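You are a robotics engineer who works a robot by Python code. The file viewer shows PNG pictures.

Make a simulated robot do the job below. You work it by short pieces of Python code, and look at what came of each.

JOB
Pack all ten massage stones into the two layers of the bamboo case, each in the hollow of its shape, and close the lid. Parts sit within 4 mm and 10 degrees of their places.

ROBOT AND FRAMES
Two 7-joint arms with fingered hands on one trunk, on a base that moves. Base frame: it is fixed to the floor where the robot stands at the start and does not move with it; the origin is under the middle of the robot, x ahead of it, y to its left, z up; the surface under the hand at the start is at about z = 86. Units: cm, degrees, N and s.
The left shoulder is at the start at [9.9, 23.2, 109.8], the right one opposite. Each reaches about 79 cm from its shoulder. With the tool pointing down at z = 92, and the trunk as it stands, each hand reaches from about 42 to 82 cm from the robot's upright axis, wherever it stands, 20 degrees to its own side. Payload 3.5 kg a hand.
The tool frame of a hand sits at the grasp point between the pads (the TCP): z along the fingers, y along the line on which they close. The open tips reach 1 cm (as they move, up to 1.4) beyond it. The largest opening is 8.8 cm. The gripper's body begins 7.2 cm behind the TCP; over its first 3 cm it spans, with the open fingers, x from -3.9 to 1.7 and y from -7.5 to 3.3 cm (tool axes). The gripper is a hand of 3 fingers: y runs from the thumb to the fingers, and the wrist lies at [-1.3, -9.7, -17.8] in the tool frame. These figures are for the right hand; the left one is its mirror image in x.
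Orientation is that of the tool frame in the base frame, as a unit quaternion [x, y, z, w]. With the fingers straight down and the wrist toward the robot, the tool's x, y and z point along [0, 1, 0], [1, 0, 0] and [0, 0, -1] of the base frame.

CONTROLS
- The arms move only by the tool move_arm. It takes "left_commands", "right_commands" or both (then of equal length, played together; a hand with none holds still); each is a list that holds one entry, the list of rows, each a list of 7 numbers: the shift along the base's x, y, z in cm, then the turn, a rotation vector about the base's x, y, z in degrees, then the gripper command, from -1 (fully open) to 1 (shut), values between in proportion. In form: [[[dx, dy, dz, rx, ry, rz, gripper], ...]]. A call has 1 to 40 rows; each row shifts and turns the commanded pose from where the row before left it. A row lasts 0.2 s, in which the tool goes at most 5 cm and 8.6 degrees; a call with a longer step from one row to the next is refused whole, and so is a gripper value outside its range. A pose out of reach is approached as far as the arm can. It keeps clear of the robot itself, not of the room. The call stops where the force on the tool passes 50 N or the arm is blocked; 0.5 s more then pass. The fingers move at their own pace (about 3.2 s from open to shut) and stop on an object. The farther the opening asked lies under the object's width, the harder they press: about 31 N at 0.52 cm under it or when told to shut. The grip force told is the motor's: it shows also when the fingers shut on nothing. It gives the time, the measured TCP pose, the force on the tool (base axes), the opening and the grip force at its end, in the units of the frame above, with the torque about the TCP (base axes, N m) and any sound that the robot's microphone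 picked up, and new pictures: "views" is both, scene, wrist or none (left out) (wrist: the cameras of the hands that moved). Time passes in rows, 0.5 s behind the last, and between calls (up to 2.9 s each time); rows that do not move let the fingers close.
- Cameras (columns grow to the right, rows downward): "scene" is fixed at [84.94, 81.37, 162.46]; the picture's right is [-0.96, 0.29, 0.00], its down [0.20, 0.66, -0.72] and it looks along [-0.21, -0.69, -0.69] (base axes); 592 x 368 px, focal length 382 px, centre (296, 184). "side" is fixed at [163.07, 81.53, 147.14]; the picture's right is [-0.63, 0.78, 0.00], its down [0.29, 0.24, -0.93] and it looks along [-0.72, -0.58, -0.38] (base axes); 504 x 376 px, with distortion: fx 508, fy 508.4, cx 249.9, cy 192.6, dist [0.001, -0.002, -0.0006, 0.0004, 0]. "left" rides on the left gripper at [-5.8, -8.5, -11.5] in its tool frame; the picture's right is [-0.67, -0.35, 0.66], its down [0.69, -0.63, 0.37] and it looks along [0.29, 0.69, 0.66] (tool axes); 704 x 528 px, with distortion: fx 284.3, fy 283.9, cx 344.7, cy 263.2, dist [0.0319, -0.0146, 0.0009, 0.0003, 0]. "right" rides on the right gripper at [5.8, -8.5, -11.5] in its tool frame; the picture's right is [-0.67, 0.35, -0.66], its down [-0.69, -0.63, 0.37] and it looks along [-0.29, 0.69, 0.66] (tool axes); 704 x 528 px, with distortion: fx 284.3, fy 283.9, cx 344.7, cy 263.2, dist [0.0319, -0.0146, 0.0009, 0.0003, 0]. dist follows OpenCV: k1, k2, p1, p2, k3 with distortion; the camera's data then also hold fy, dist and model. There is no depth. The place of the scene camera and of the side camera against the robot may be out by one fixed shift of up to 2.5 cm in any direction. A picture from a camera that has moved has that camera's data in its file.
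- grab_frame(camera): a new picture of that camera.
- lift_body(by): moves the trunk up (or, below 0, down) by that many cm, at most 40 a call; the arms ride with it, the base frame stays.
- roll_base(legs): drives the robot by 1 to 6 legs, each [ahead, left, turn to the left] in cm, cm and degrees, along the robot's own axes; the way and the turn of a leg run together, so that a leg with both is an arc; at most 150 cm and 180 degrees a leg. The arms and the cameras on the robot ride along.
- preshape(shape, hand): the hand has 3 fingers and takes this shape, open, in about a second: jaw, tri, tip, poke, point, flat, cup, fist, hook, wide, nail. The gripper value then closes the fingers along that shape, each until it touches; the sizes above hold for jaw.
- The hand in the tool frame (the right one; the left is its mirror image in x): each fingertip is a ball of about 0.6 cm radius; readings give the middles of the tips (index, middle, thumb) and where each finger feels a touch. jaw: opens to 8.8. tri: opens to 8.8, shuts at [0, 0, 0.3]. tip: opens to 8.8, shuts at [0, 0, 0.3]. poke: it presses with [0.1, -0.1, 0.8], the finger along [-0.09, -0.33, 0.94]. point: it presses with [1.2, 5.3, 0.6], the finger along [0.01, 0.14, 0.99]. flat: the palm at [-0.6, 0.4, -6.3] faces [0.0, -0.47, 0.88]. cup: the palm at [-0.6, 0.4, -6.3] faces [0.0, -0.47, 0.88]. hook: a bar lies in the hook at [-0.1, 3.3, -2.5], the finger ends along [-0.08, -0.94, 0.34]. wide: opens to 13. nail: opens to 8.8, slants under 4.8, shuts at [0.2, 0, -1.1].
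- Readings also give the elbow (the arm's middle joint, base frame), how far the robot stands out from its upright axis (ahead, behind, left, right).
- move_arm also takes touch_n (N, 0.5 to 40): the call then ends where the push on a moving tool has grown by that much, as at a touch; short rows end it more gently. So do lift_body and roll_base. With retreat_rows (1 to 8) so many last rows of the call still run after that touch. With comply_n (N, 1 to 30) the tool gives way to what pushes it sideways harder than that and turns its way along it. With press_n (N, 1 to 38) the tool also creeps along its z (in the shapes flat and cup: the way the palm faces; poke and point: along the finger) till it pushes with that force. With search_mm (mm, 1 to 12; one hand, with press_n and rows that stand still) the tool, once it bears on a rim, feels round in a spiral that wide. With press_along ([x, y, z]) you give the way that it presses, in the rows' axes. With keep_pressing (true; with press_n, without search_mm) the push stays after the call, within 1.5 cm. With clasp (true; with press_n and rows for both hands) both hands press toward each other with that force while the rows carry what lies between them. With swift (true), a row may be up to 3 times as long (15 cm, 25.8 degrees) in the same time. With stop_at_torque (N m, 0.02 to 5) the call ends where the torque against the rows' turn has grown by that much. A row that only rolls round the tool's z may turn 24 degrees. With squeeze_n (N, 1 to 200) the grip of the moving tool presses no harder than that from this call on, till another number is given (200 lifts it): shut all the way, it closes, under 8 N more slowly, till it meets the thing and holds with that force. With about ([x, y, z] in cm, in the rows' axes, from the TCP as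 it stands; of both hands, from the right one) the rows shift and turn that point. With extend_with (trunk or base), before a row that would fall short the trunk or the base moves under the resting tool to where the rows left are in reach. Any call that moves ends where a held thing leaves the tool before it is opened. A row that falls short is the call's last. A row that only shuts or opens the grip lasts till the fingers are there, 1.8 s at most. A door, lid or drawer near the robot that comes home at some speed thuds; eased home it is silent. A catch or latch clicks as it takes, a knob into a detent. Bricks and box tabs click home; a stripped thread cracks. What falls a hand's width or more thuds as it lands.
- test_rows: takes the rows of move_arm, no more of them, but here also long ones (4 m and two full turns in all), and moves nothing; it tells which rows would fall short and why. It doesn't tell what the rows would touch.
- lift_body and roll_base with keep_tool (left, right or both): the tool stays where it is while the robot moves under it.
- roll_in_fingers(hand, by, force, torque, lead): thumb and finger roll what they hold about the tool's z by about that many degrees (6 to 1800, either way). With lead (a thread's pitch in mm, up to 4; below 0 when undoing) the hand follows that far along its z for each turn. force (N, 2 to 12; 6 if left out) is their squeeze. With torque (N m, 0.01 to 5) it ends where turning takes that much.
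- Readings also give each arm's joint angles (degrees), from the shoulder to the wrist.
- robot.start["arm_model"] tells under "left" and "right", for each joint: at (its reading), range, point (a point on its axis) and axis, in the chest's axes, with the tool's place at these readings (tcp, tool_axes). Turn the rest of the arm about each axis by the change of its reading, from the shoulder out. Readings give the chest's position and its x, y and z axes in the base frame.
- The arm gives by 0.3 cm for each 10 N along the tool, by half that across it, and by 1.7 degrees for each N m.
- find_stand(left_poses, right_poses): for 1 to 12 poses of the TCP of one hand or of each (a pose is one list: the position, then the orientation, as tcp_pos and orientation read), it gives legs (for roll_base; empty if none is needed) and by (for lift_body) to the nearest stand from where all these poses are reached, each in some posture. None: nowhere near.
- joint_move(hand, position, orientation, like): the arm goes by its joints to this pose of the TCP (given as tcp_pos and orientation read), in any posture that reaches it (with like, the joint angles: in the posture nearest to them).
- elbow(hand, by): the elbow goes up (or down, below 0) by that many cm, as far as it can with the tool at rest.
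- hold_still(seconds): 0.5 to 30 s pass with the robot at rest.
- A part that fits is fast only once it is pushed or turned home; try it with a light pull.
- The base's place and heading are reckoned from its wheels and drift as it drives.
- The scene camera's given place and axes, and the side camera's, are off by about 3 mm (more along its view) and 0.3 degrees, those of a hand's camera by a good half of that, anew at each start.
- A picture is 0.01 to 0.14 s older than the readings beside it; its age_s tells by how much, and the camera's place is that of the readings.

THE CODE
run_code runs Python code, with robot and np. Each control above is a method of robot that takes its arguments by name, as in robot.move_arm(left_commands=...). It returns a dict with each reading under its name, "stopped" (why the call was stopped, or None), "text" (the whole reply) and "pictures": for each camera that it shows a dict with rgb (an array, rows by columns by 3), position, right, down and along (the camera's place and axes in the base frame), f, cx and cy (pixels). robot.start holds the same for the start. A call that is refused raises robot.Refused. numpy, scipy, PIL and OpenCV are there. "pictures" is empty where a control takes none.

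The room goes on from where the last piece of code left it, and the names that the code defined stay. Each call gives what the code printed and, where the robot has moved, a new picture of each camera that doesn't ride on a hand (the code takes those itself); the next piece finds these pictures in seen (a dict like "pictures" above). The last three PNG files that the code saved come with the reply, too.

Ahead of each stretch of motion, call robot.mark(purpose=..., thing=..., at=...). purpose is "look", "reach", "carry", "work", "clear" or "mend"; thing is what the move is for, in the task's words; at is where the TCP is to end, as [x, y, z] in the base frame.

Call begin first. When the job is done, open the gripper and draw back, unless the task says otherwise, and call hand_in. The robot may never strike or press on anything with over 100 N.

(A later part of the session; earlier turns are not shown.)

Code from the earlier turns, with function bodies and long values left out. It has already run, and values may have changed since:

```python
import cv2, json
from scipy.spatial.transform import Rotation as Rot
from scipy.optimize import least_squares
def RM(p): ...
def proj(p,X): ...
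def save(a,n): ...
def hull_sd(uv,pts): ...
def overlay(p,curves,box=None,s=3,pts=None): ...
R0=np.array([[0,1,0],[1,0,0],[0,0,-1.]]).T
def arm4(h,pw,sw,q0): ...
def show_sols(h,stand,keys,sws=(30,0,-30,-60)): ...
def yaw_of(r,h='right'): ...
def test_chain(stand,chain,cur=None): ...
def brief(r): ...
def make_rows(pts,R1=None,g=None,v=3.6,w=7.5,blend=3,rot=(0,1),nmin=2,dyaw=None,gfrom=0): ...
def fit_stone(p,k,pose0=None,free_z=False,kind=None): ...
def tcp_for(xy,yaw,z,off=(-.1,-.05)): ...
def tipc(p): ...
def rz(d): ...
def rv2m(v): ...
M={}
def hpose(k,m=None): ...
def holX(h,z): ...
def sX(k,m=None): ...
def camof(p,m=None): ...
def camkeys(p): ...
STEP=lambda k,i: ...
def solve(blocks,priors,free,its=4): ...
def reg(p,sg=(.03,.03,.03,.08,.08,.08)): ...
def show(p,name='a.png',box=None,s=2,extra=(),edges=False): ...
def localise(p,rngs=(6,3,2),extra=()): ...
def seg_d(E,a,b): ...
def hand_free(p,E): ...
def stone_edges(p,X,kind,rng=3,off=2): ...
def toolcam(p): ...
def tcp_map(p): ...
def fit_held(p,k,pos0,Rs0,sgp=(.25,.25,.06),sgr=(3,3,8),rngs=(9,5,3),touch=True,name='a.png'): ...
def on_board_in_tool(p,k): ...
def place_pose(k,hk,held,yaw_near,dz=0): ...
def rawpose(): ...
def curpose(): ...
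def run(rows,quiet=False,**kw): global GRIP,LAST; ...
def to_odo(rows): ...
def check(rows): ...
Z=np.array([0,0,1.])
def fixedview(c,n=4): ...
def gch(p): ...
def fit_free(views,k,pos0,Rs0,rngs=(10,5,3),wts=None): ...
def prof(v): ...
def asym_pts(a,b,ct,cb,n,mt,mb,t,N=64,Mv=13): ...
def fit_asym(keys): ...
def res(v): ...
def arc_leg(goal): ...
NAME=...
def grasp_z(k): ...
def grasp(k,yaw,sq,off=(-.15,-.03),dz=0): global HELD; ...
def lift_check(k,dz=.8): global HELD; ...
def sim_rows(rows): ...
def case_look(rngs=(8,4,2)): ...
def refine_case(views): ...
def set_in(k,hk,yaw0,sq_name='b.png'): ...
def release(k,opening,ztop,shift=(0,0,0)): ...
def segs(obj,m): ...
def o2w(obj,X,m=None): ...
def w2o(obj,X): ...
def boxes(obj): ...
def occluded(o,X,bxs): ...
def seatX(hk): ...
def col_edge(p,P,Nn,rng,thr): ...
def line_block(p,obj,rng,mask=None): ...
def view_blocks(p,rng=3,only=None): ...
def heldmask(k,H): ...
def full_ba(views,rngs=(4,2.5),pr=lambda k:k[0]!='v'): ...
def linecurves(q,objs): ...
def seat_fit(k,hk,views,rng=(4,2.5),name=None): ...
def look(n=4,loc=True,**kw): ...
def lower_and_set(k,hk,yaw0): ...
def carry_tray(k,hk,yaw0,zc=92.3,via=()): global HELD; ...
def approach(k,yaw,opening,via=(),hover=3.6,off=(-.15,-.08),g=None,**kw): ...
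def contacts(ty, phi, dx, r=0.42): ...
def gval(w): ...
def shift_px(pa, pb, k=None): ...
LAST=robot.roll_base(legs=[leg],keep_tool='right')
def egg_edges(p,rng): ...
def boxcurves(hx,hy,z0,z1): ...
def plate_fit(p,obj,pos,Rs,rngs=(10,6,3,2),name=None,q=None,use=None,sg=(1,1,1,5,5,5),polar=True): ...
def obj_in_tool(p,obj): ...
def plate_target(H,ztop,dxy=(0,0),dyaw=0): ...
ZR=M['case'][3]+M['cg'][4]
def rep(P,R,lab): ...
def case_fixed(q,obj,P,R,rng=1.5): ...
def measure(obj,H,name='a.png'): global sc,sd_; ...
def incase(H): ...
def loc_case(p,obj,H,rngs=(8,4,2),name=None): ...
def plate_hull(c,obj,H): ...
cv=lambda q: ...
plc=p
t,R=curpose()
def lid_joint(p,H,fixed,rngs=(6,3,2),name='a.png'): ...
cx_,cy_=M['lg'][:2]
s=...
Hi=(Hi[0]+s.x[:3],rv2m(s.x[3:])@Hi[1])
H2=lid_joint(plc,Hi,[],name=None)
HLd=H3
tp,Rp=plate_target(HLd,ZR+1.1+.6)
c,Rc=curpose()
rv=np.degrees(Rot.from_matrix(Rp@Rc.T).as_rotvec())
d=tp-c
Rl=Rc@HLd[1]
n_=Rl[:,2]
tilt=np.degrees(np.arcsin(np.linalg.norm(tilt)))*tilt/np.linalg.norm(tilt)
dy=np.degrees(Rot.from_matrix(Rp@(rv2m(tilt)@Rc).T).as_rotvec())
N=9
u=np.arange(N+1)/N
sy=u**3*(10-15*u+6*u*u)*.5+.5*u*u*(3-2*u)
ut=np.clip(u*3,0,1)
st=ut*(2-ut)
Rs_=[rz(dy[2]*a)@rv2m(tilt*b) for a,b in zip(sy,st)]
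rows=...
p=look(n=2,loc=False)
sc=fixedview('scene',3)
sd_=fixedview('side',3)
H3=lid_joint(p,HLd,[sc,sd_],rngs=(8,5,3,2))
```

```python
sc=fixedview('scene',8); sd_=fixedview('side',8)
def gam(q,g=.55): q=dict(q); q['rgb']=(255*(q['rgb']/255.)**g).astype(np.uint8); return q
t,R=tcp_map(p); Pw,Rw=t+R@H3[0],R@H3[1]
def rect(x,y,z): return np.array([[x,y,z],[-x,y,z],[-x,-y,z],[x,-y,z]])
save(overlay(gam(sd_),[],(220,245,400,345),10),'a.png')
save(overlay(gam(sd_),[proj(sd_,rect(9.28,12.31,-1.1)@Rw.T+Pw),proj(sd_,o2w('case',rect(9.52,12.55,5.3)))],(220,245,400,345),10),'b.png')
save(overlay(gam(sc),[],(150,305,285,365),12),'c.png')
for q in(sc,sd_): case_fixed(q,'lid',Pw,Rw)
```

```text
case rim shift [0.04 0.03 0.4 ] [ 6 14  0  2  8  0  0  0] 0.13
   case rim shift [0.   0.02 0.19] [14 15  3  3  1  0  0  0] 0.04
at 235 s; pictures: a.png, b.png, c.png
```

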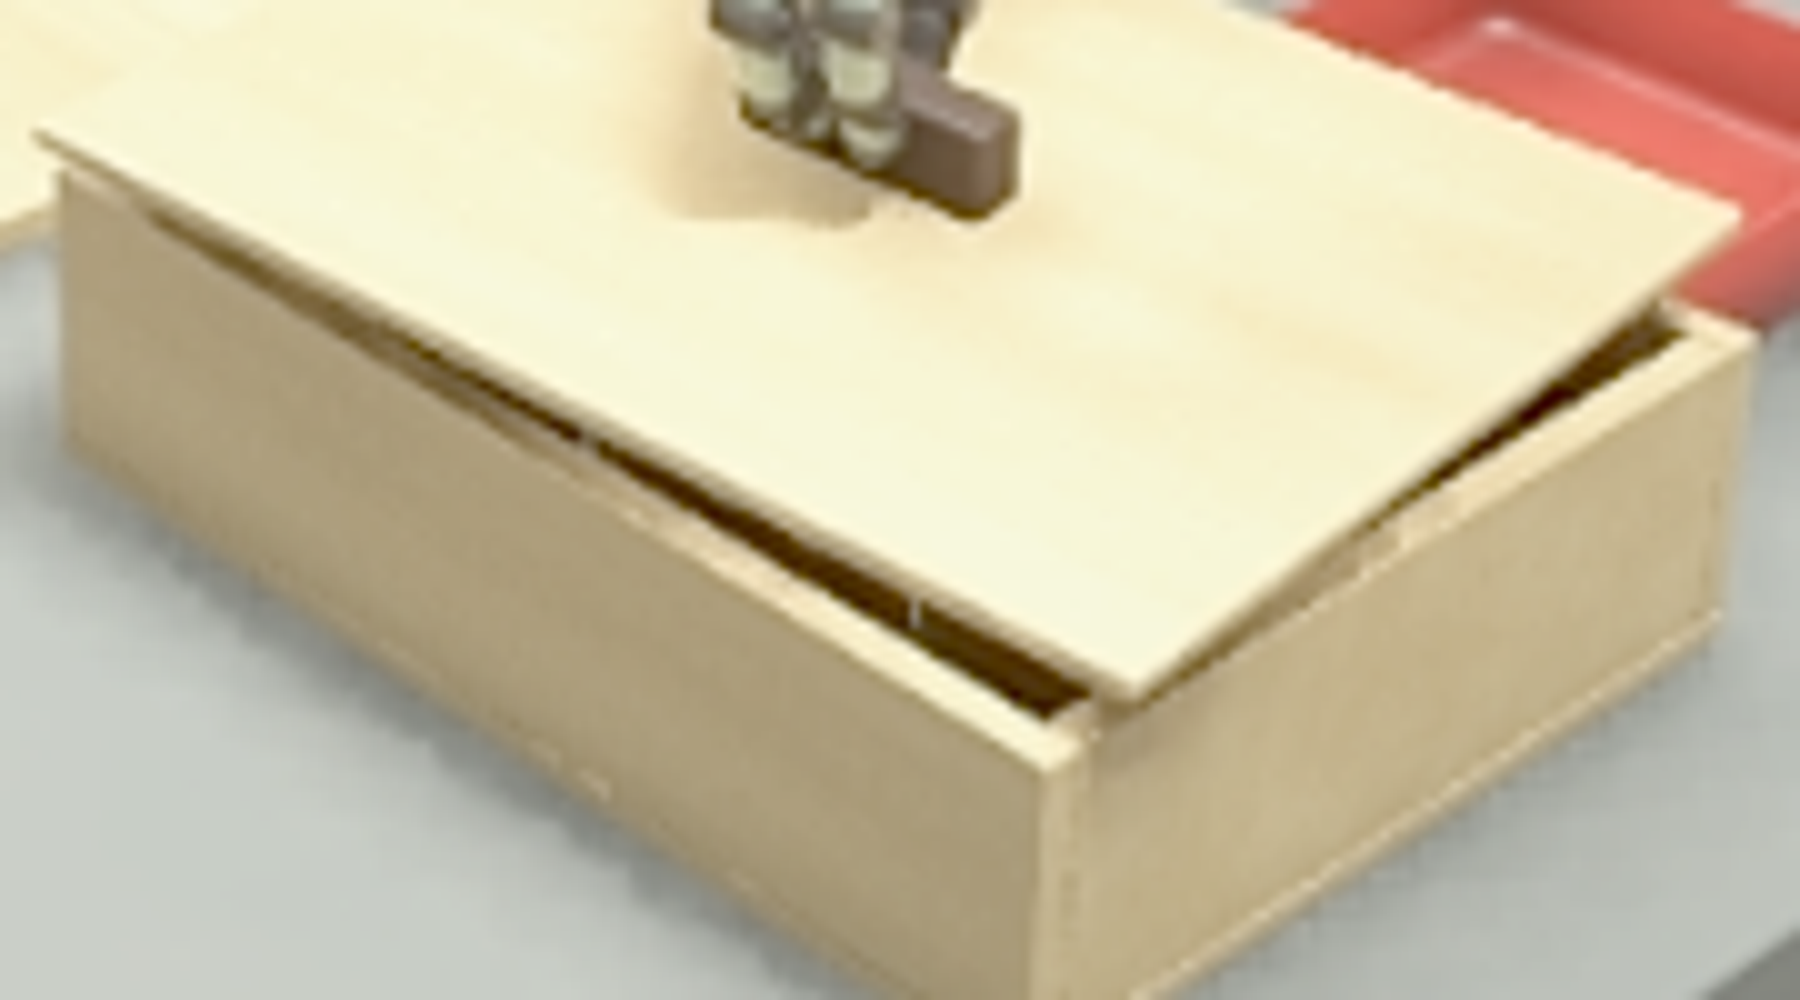

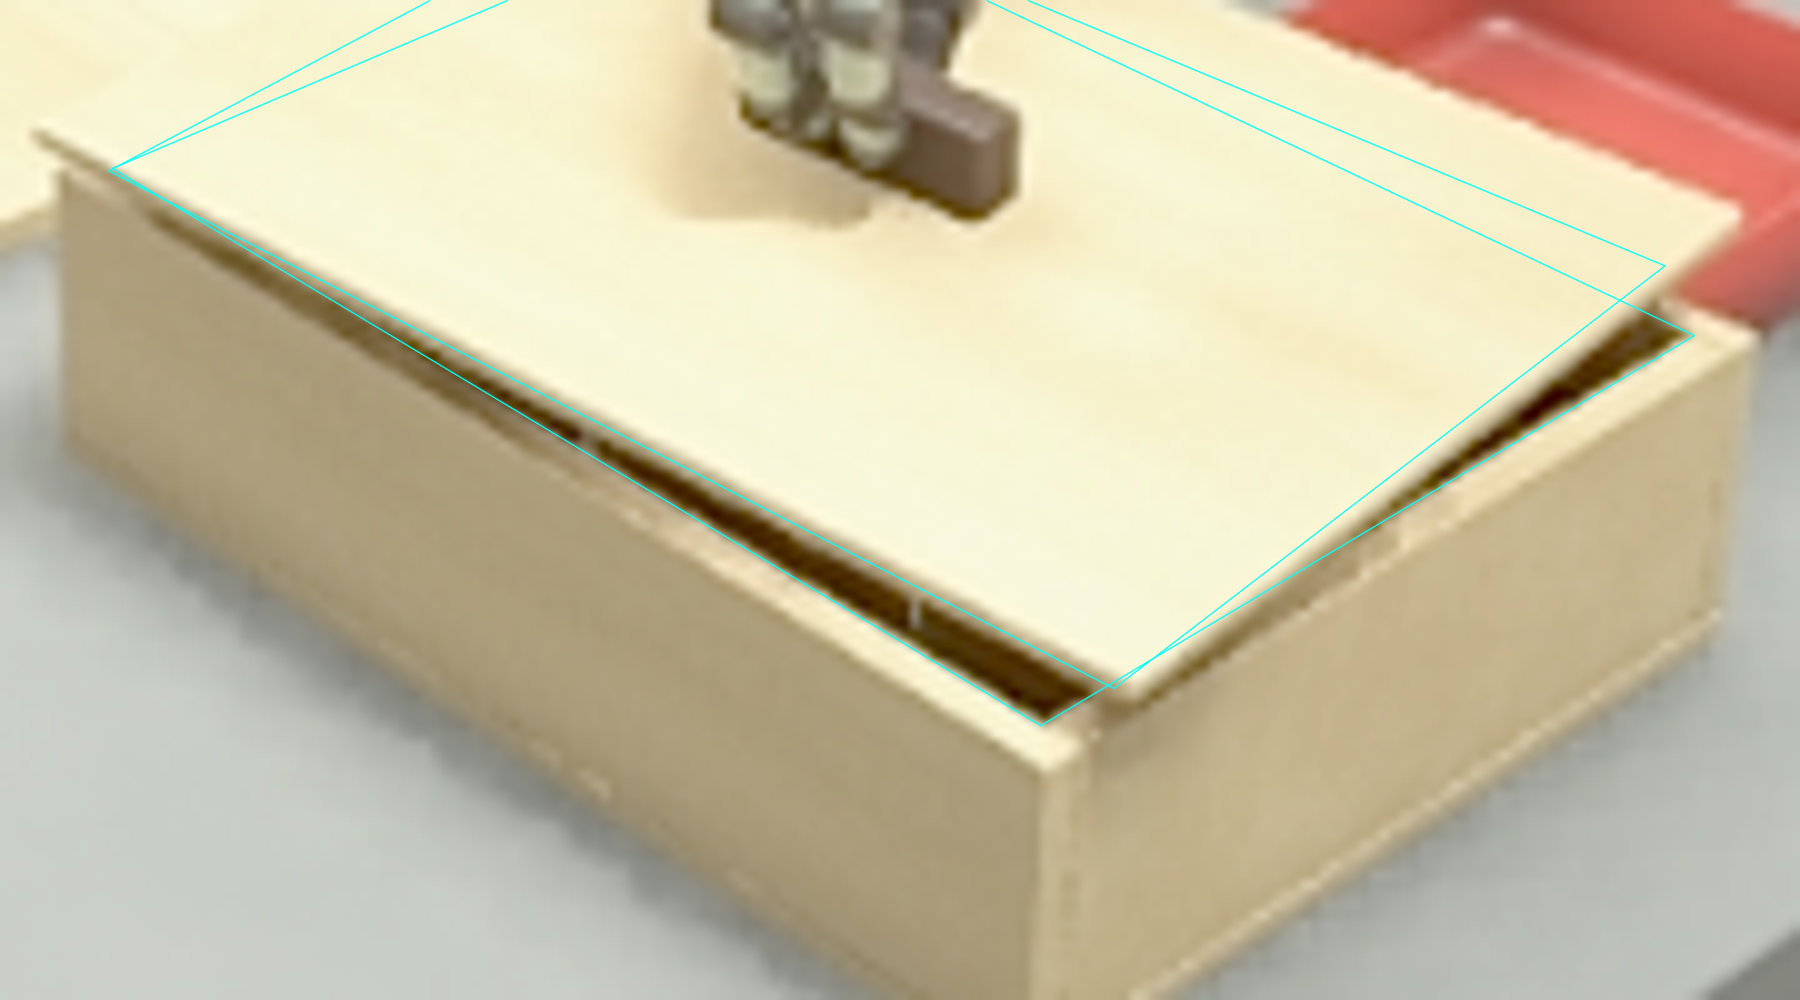

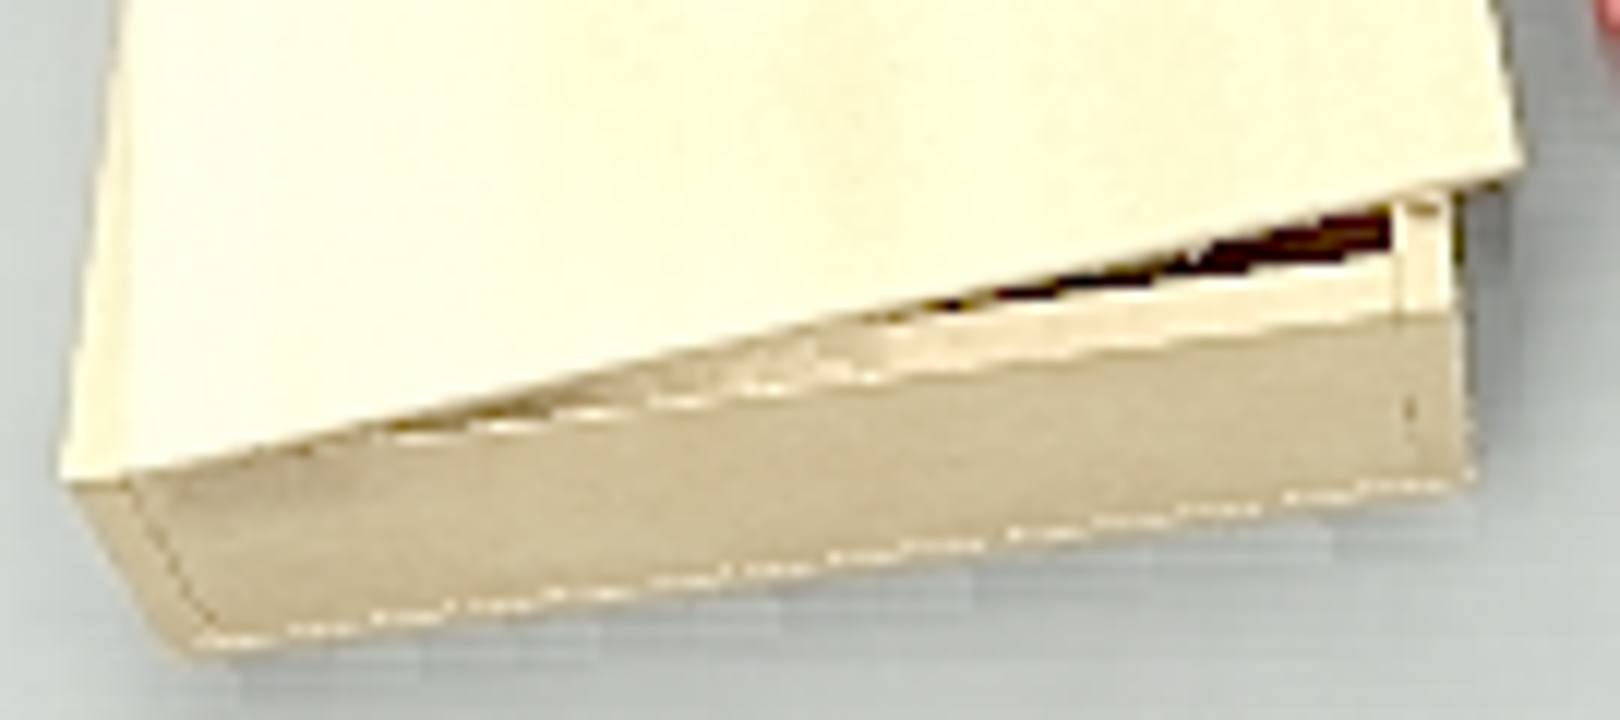

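```python
HLd=H3
def trim(gap,N=6,level=1.):
    tp,Rp=plate_target(HLd,ZR+1.1+gap); c,Rc=curpose()
    rv=np.degrees(Rot.from_matrix(Rp@Rc.T).as_rotvec())*[level,level,1]; d=tp-c; print('trim',rv.round(2),d.round(2))
    u=np.arange(N+1)/N; w=np.diff(u*u*(3-2*u))
    return [[*map(float,d*a),*map(float,rv*a),1] for a in w]
def see():
    global sc,sd_,HLd,p
    p=look(n=2,loc=False); sc=fixedview('scene',3); sd_=fixedview('side',3)
    HLd=lid_joint(p,HLd,[sc,sd_],rngs=(8,5,3,2)); return incase(HLd)
rows=trim(.3); check(rows+[[0,0,-1.2,0,0,0,1]])
run(rows); assert LAST['stopped'] is None
o,e=see()
if abs(e[0])*.215+abs(o[0])<.2 and abs(e[0])*.162+abs(o[1])<.2:
    d=rz(M['case'][2])@np.array([-o[0],-o[1],0])*.6
    run([[float(d[0]),float(d[1]),-.1,0,0,float(-e[0]*.7),1]]+[[0,0,-.2,0,0,0,1]]*3+[[0,0,-.14,0,0,0,1]]*5,touch_n=3)
    o,e=see()
```

```text
trim [ 0.8  -1.06 -5.37] [-0.01  0.14 -0.35]
t 236.1 stop None | tcp [87.82, 34.86, 96.33] yaw -3.2 F [0.0, -0.6, -3.5] T [0.0, 0.01, 0.0] w 0.96 gf 22.3
   tips [[0.48, 1.08, 0.31], [-1.02, 1.05, 0.31], [-0.11, -1.21, 0.2]] q [83.8, 47.9, -49.4, 96.2, 81.9, -110.4, 101.1] elbow [63.85, 9.9, 105.73]
    {'right_touch': [[0.52, 0.81, 0.28], [-0.88, 0.65, 0.35], [-0.11, -0.81, 0.23]], "right joints allow a turn about the tool's z of": [90.0, -130.0]}
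lid in tool [-0.23 -0.09  1.63] [-2.78  3.94 -0.53] +- [0.03 0.02 0.03 0.12 0.12 0.09] view [-0.06  0.11 -0.03 -0.01  0.05  0.02] size [0.05 0.02] [[25, 34, 2, 15], [42, 50, 23, 9], [50, 50, 23, 14]] [0 0 0 0] med 0.27
joint -> in case frame [-0.01  0.01  6.67] yaw,pitch,roll [ 4.11  0.57 -0.02]
at 236 s; pictures: scene, side, a.png, b.png
```

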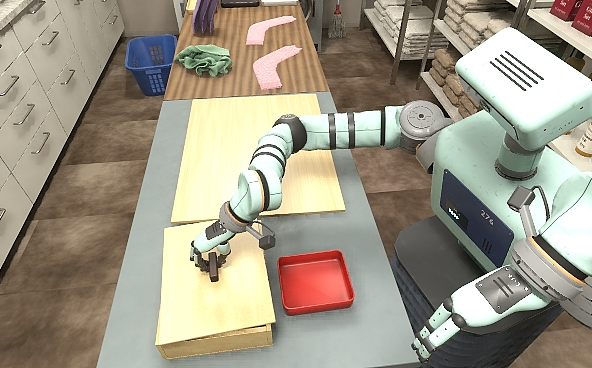

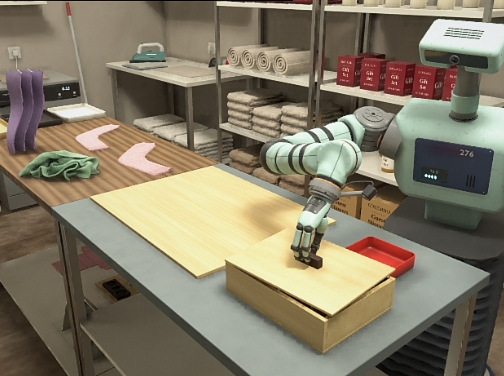

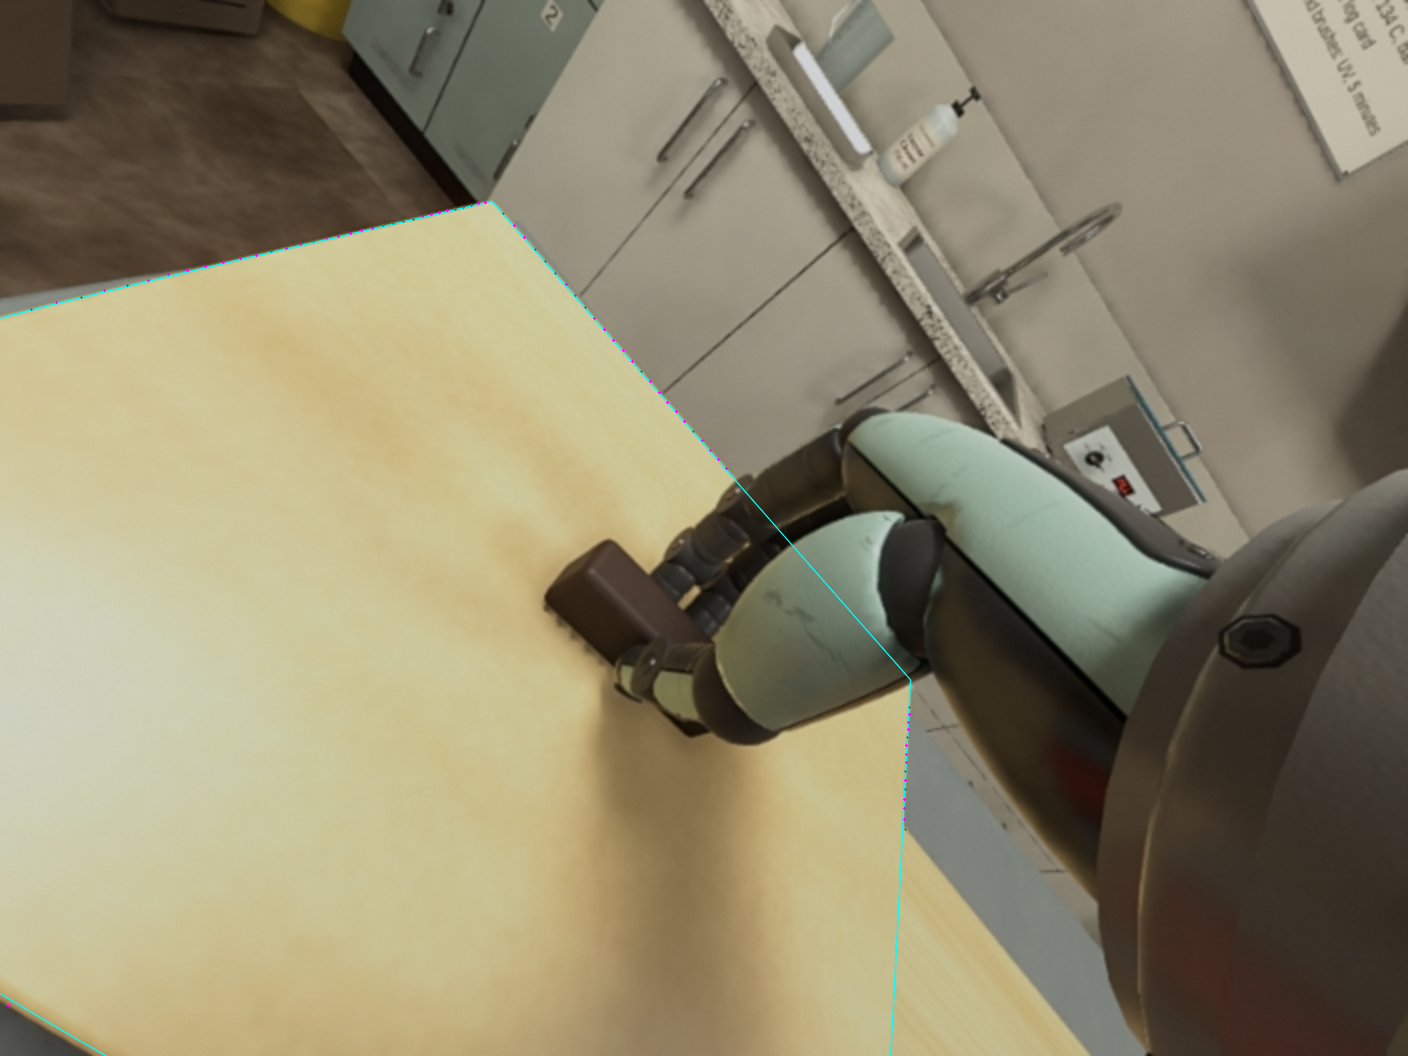

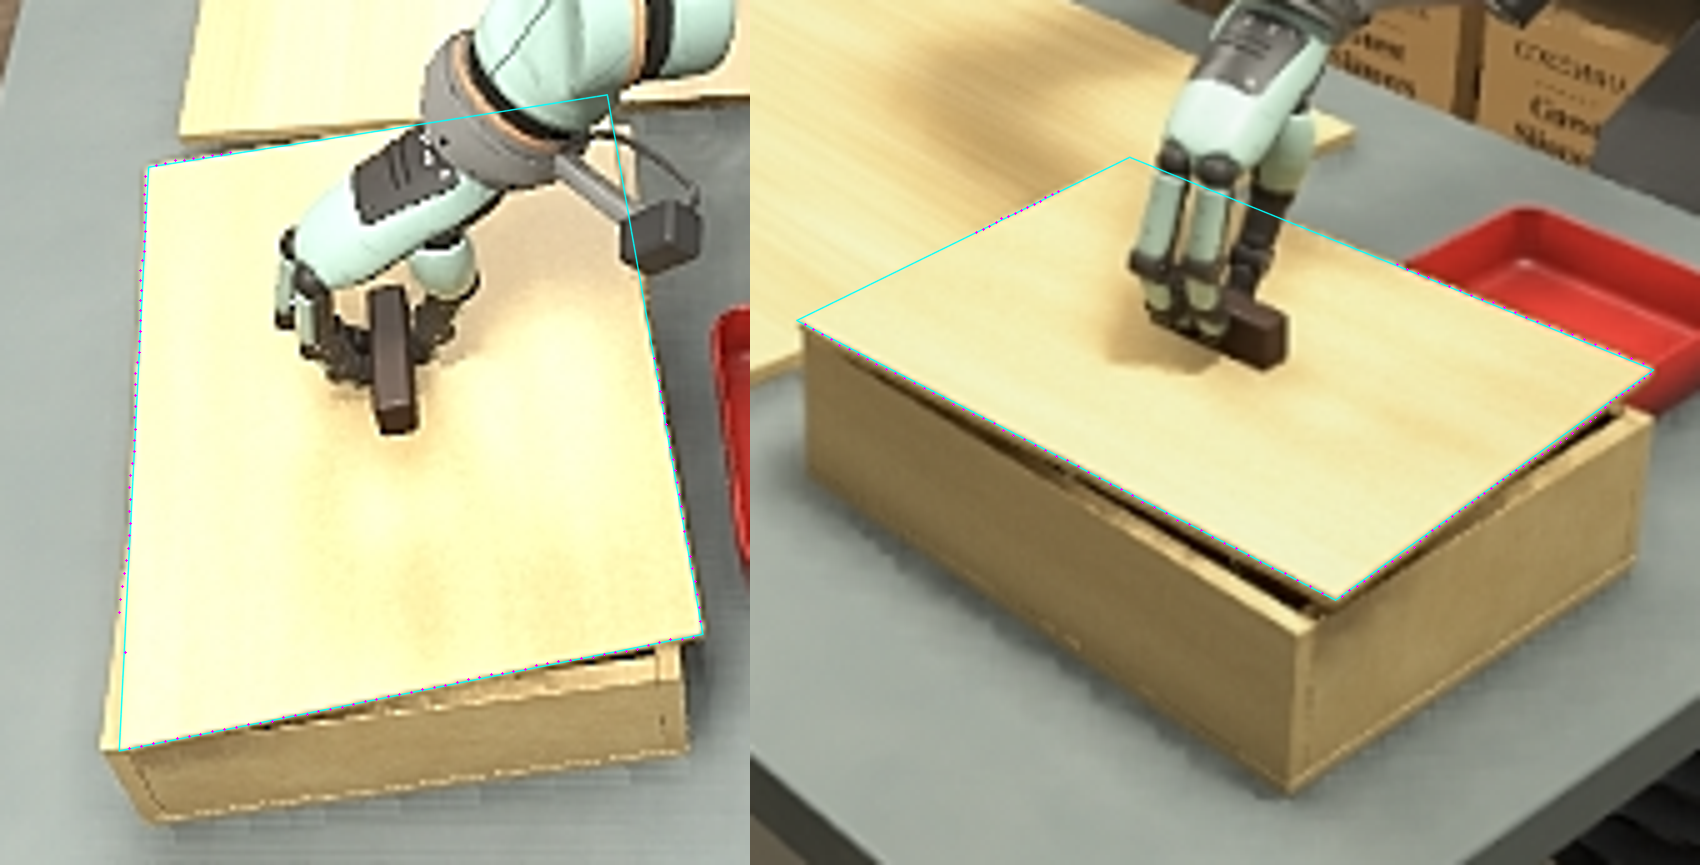

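```python
LAST=robot.hold_still(seconds=1.0); brief(LAST)
o,e=see()
```

```text
t 237.1 stop None | tcp [87.83, 34.86, 96.35] yaw -3.2 F [0.7, -0.1, -4.0] T [0.02, -0.02, 0.0] w 0.96 gf 22.3
   tips [[0.48, 1.08, 0.31], [-1.02, 1.05, 0.31], [-0.02, -1.16, 0.19]] q [83.9, 47.9, -49.4, 96.2, 81.9, -110.4, 101.1] elbow [63.85, 9.9, 105.73]
    {'right_mean force': [0.11, 0.01, -3.91], 'right_touch': [[0.5, 0.75, 0.34], [-1.02, 0.64, 0.28], [-0.1, -0.72, 0.3]]}
lid in tool [-0.17 -0.1   1.64] [-4.47  3.8  -0.04] +- [0.04 0.02 0.03 0.12 0.12 0.09] view [-0.05  0.1  -0.06 -0.04  0.09 -0.01] size [0.05 0.02] [[24, 35, 3, 16], [50, 50, 24, 8], [50, 50, 24, 14]] [0 0 0 0] med 0.26
joint -> in case frame [0.   0.06 6.66] yaw,pitch,roll [2.4  0.45 0.51]
at 237 s; pictures: scene, side, a.png, b.png
```

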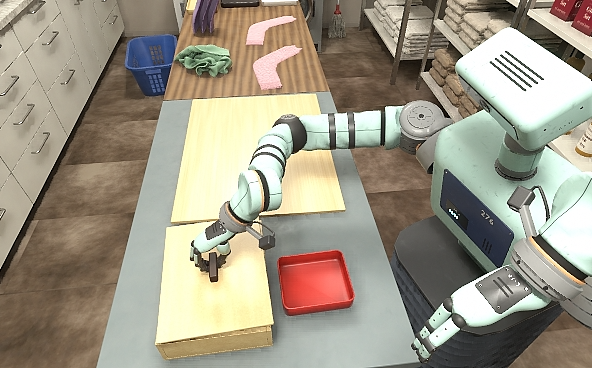

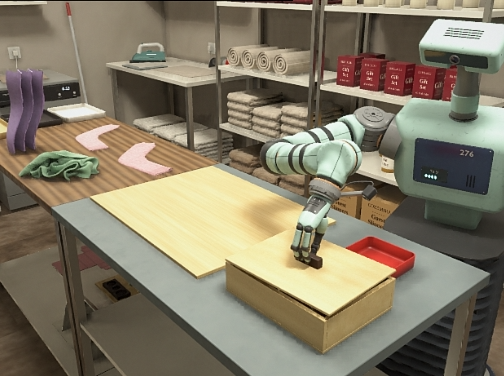

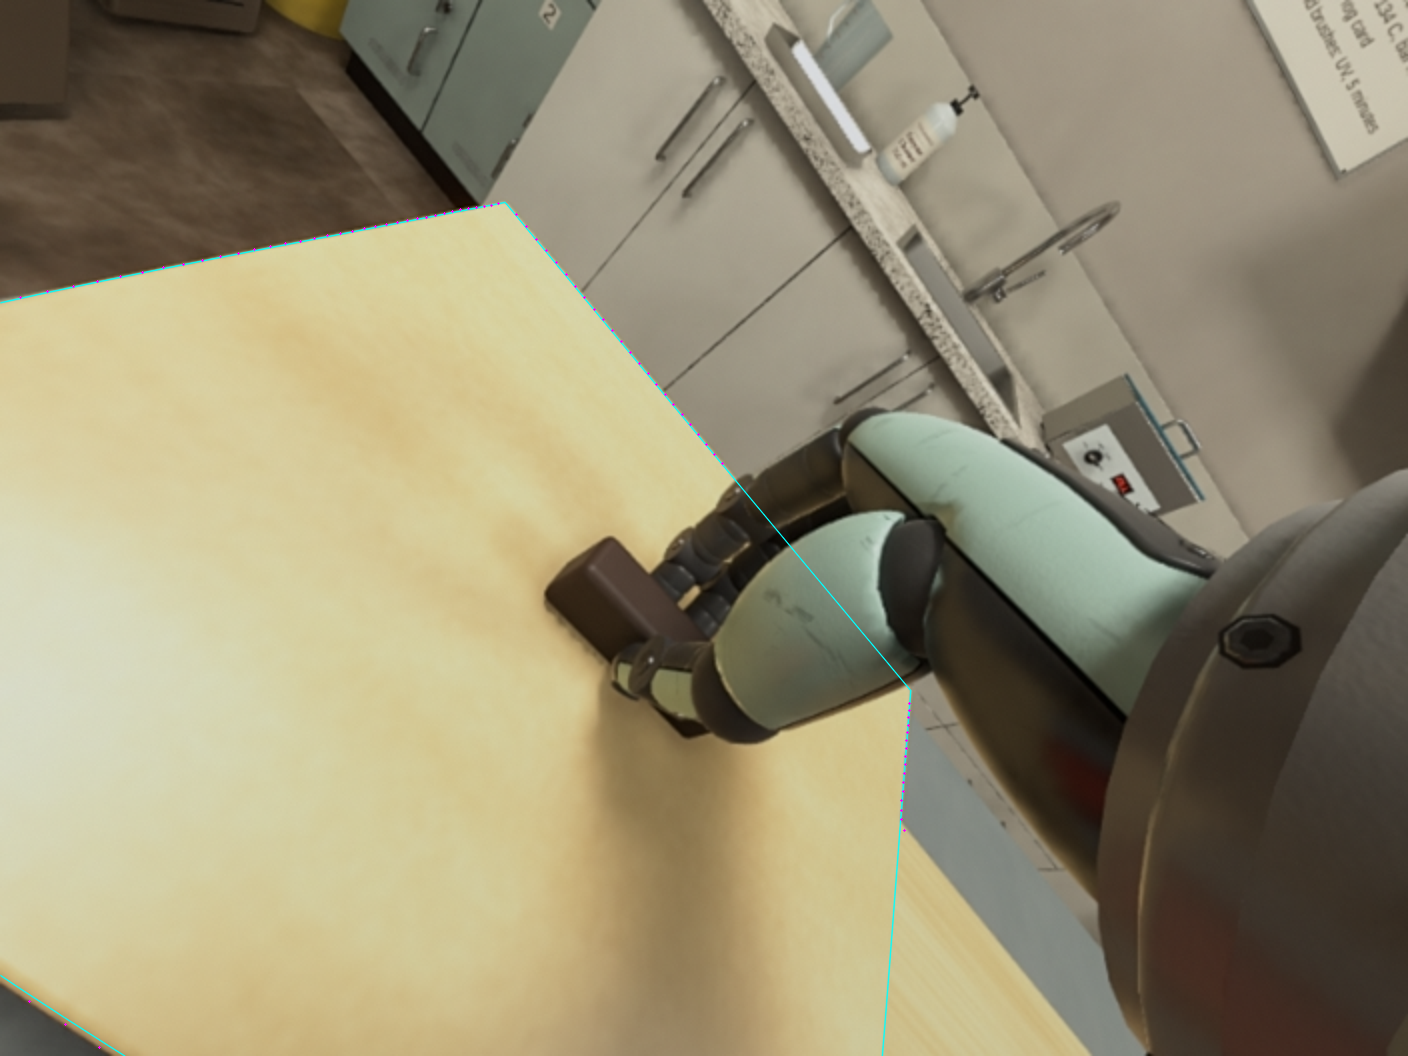

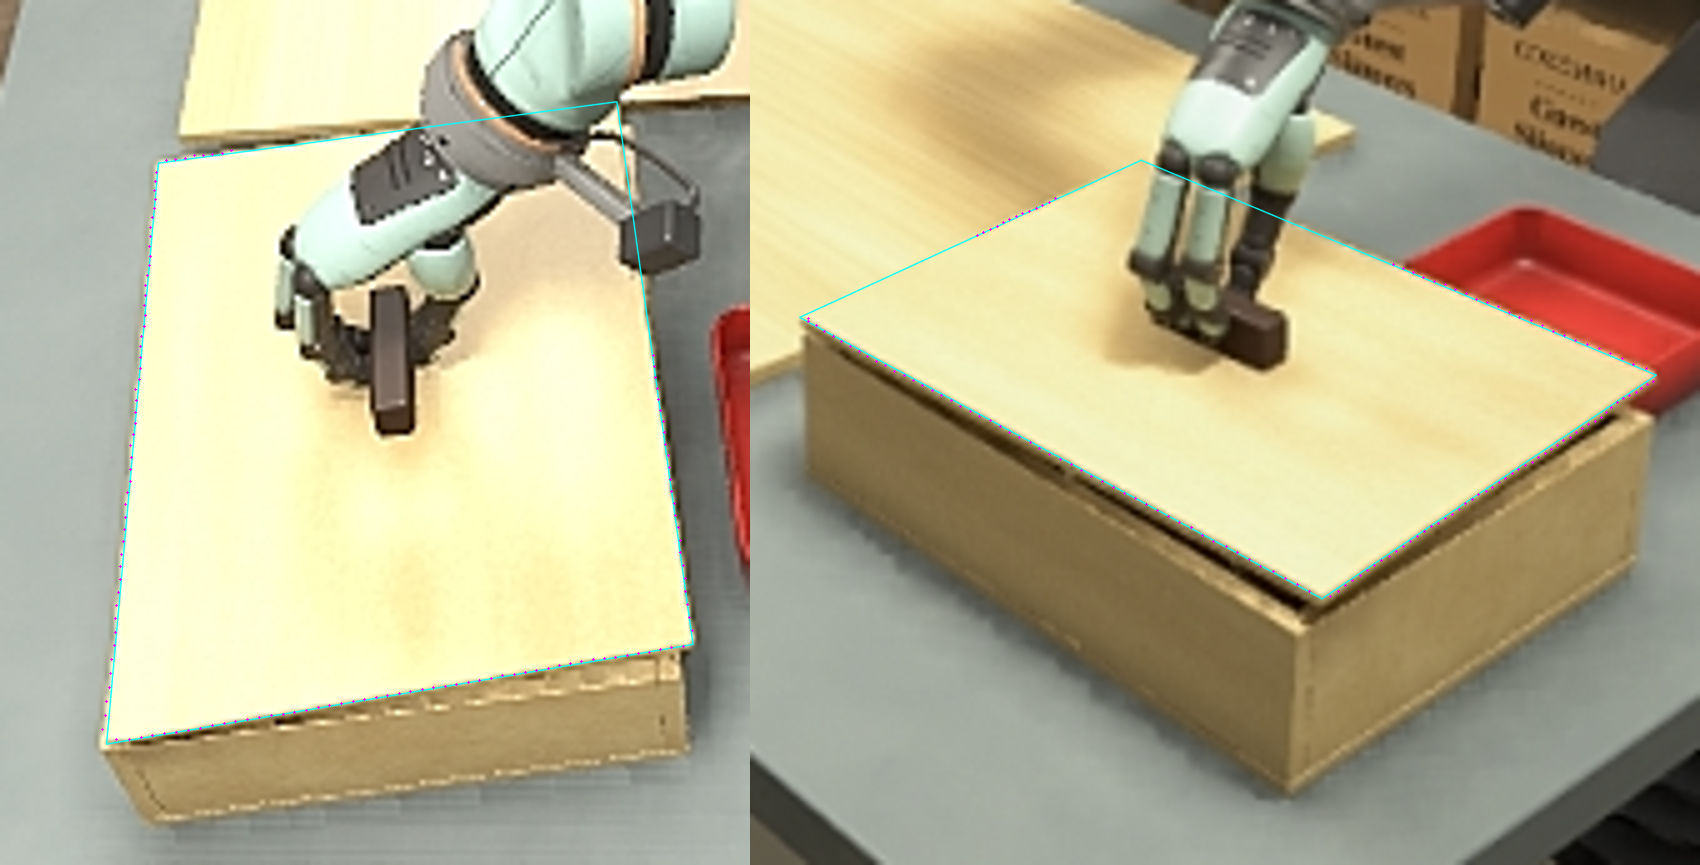

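```python
SER=[(236.1,4.11),(237.1,2.4)]
for i in range(4):
    LAST=robot.hold_still(seconds=.5); o,e=see(); SER.append((LAST['time_s'],round(e[0],2))); print(LAST['right_fingertips'],LAST.get('right_mean force'))
    if i>=1 and np.ptp([s[1] for s in SER[-3:]])<.3: break
print(SER)
```

```text
lid in tool [-0.16 -0.1   1.64] [-4.35  3.8  -0.07] +- [0.03 0.02 0.03 0.12 0.12 0.09] view [-0.05  0.1  -0.05 -0.03  0.1  -0.02] size [0.05 0.02] [[25, 35, 3, 15], [50, 50, 24, 8], [50, 50, 24, 15]] [0 0 0 0] med 0.28
joint -> in case frame [0.   0.06 6.66] yaw,pitch,roll [2.51 0.45 0.48]
[[0.48, 1.08, 0.31], [-1.02, 1.05, 0.31], [-0.02, -1.16, 0.19]] [0.29, -0.1, -4.3]
lid in tool [-0.16 -0.1   1.64] [-4.36  3.8   0.02] +- [0.04 0.02 0.03 0.12 0.12 0.09] view [-0.04  0.1  -0.05 -0.04  0.1  -0.02] size [0.05 0.02] [[25, 35, 3, 15], [50, 50, 24, 8], [50, 50, 24, 14]] [0 0 0 0] med 0.27
joint -> in case frame [0.   0.07 6.66] yaw,pitch,roll [2.5  0.46 0.56]
[[0.48, 1.08, 0.31], [-1.02, 1.05, 0.31], [-0.02, -1.16, 0.19]] [-0.07, 0.37, -4.4]
[(236.1, 4.11), (237.1, 2.4), (237.6, np.float64(2.51)), (238.1, np.float64(2.5))]
at 238 s; pictures: scene, side, a.png, b.png
```

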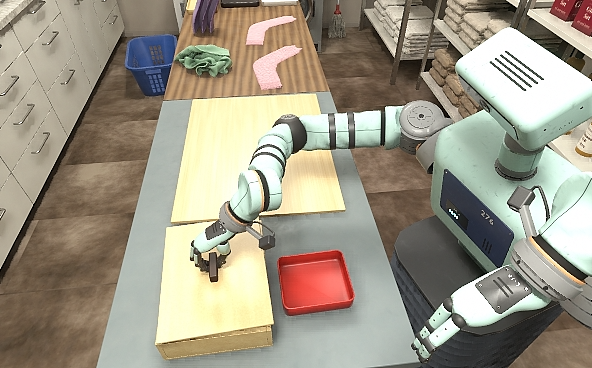

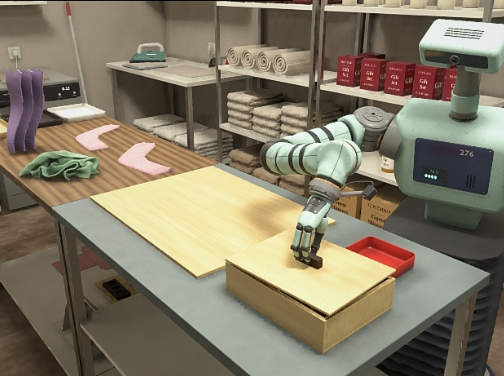

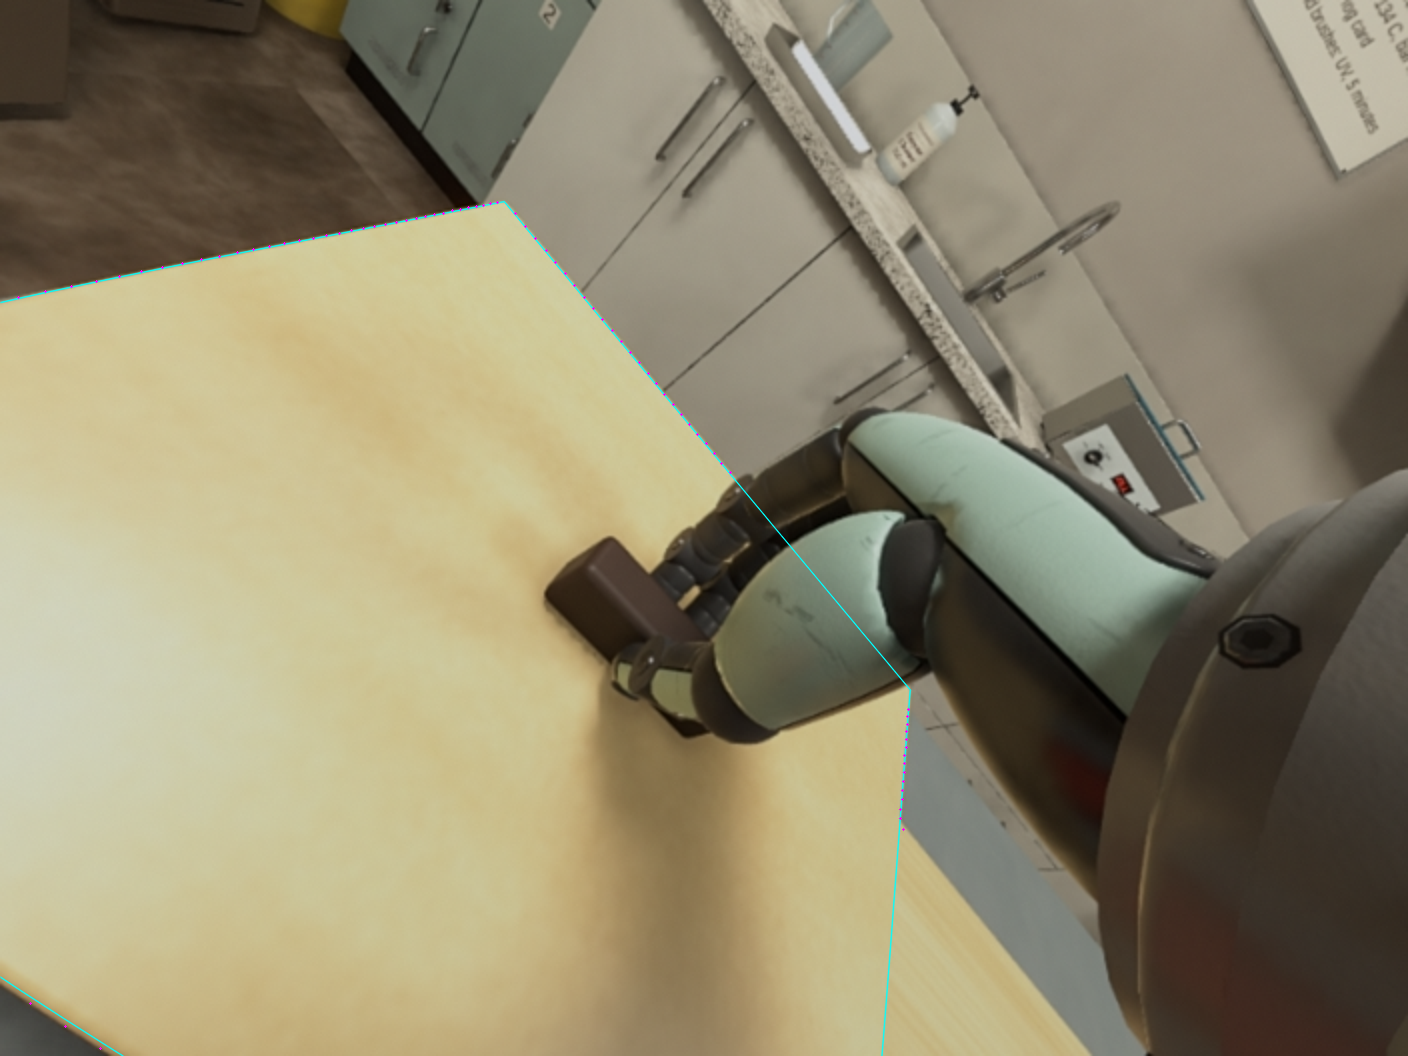

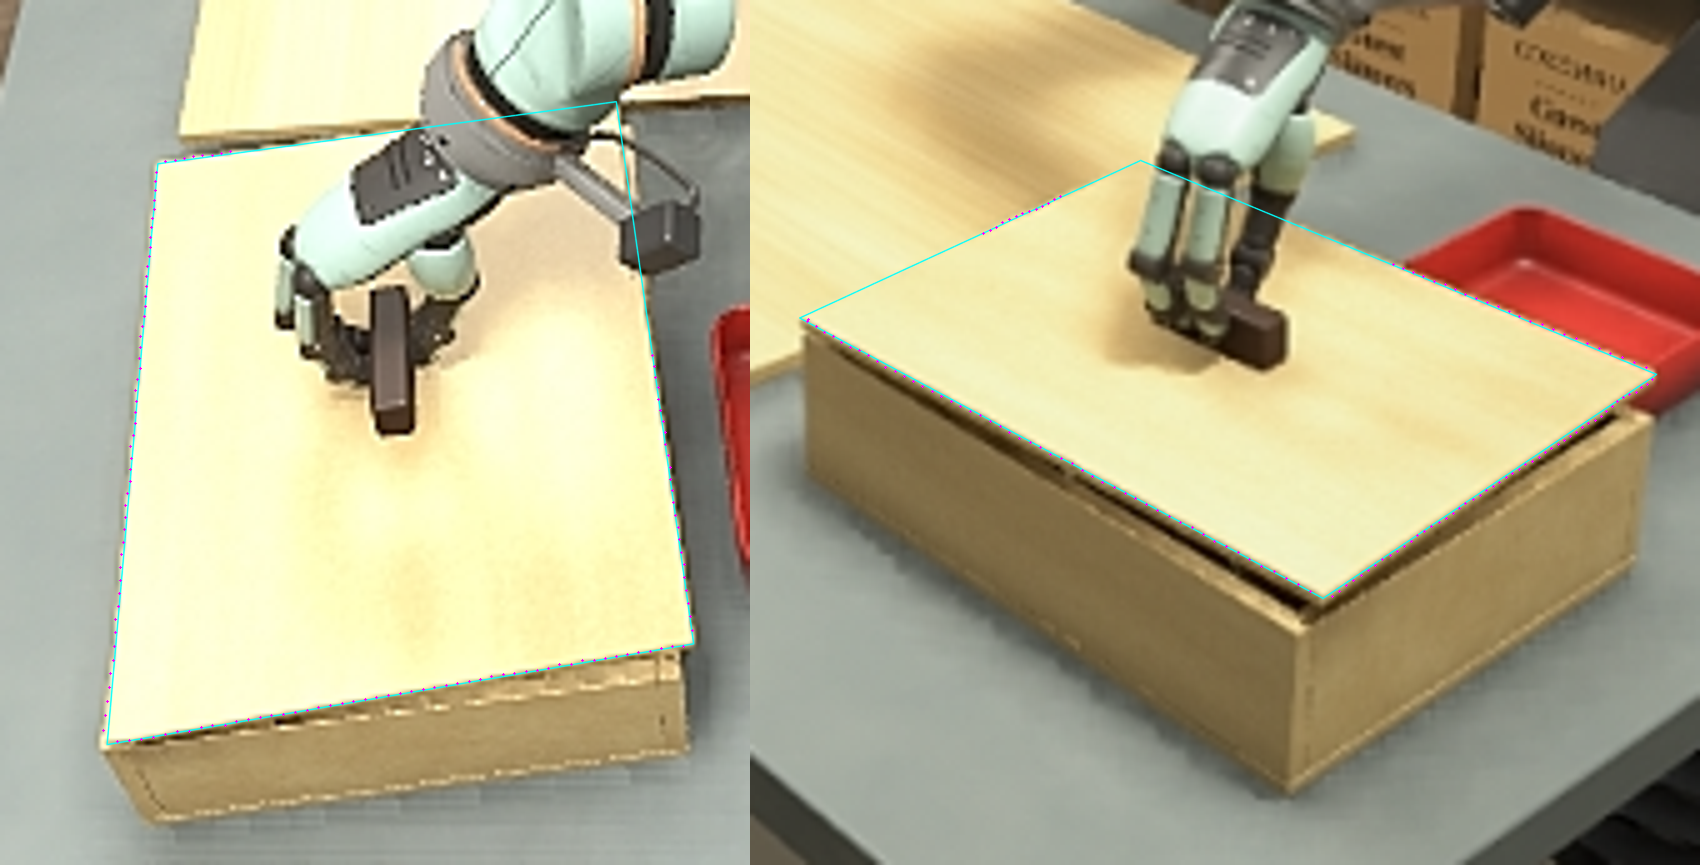

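```python
rows=trim(.26,N=8,level=.6)+[[0,0,0,0,0,0,1]]*3; check(rows+[[0,0,-1.2,0,0,0,1]])
run(rows); assert LAST['stopped'] is None
o,e=see()
def okfit(o,e,lim=.19): return abs(e[0])*.215+abs(o[0])<lim and abs(e[0])*.162+abs(o[1])<lim
def setdown(o,e):
    d=rz(M['case'][2])@np.array([-o[0],-o[1],0])*.5
    run([[float(d[0]),float(d[1]),-.12,0,0,0,1]]+[[0,0,-.2,0,0,0,1]]*3+[[0,0,-.14,0,0,0,1]]*5,touch_n=3)
if okfit(o,e):
    setdown(o,e); o,e=see()
```

```text
trim [-0.37 -0.22 -2.5 ] [-0.02 -0.05 -0.01]
t 240.4 stop None | tcp [87.96, 34.87, 96.25] yaw -5.8 F [0.5, 0.6, -4.8] T [0.04, -0.02, 0.0] w 0.96 gf 22.7
   tips [[0.48, 1.08, 0.31], [-1.02, 1.05, 0.31], [-0.02, -1.16, 0.19]] q [84.4, 47.5, -50.4, 96.2, 82.0, -112.5, 104.8] elbow [63.8, 9.87, 105.83]
    {'right_mean force': [-0.07, 0.04, -4.25], 'right_touch': [[0.52, 0.81, 0.32], [-0.94, 0.76, 0.29], [-0.03, -0.81, 0.3]], "right joints allow a turn about the tool's z of": [50.0, -130.0]}
lid in tool [-0.14 -0.1   1.64] [-4.45  3.8  -0.03] +- [0.04 0.02 0.03 0.12 0.12 0.09] view [-0.09  0.13 -0.13 -0.04  0.12  0.01] size [0.06 0.01] [[24, 35, 3, 13], [50, 50, 24, 7], [50, 50, 24, 13]] [0 0 0 0] med 0.28
joint -> in case frame [ 0.01 -0.04  6.59] yaw,pitch,roll [-0.09 -0.02  0.3 ]
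t 242.4 stop stopped in row 7 (right hand): the force on the tool changed by as much as was asked; the commanded pose now lies on the row's line, as far along as the tool got | tcp [87.79, 34.94, 95.36] yaw -5.8 F [0.3, 0.7, -3.6] T [0.02, -0.03, 0.0] w 0.97 gf 21.7
   tips [[0.48, 1.08, 0.31], [-1.02, 1.05, 0.31], [-0.02, -1.16, 0.19]] q [83.6, 47.3, -50.7, 96.3, 80.8, -111.7, 104.7] elbow [63.61, 9.84, 105.46]
    {'right_touch': [[0.48, 0.84, 0.34], [-1.0, 0.66, 0.31], [-0.11, -0.82, 0.36]], "right joints allow a turn about the tool's z of": [50.0, -130.0], 'stopped in row 7 (right hand)': "the force on the tool changed by as much as was asked; the commanded pose now lies on the row's line, as far along as the tool got"}
lid in tool [-0.15 -0.12  1.61] [-4.37  3.9  -0.43] +- [0.03 0.02 0.02 0.11 0.12 0.09] view [-0.15  0.07 -0.05 -0.01  0.06  0.04] size [ 0.03 -0.02] [[24, 35, 3, 13], [50, 50, 24, 8], [50, 50, 24, 11]] [0 0 0 0] med 0.07
joint -> in case frame [ 0.   -0.05  5.87] yaw,pitch,roll [-0.05  0.11 -0.1 ]
at 242 s; pictures: scene, side, a.png, b.png
```

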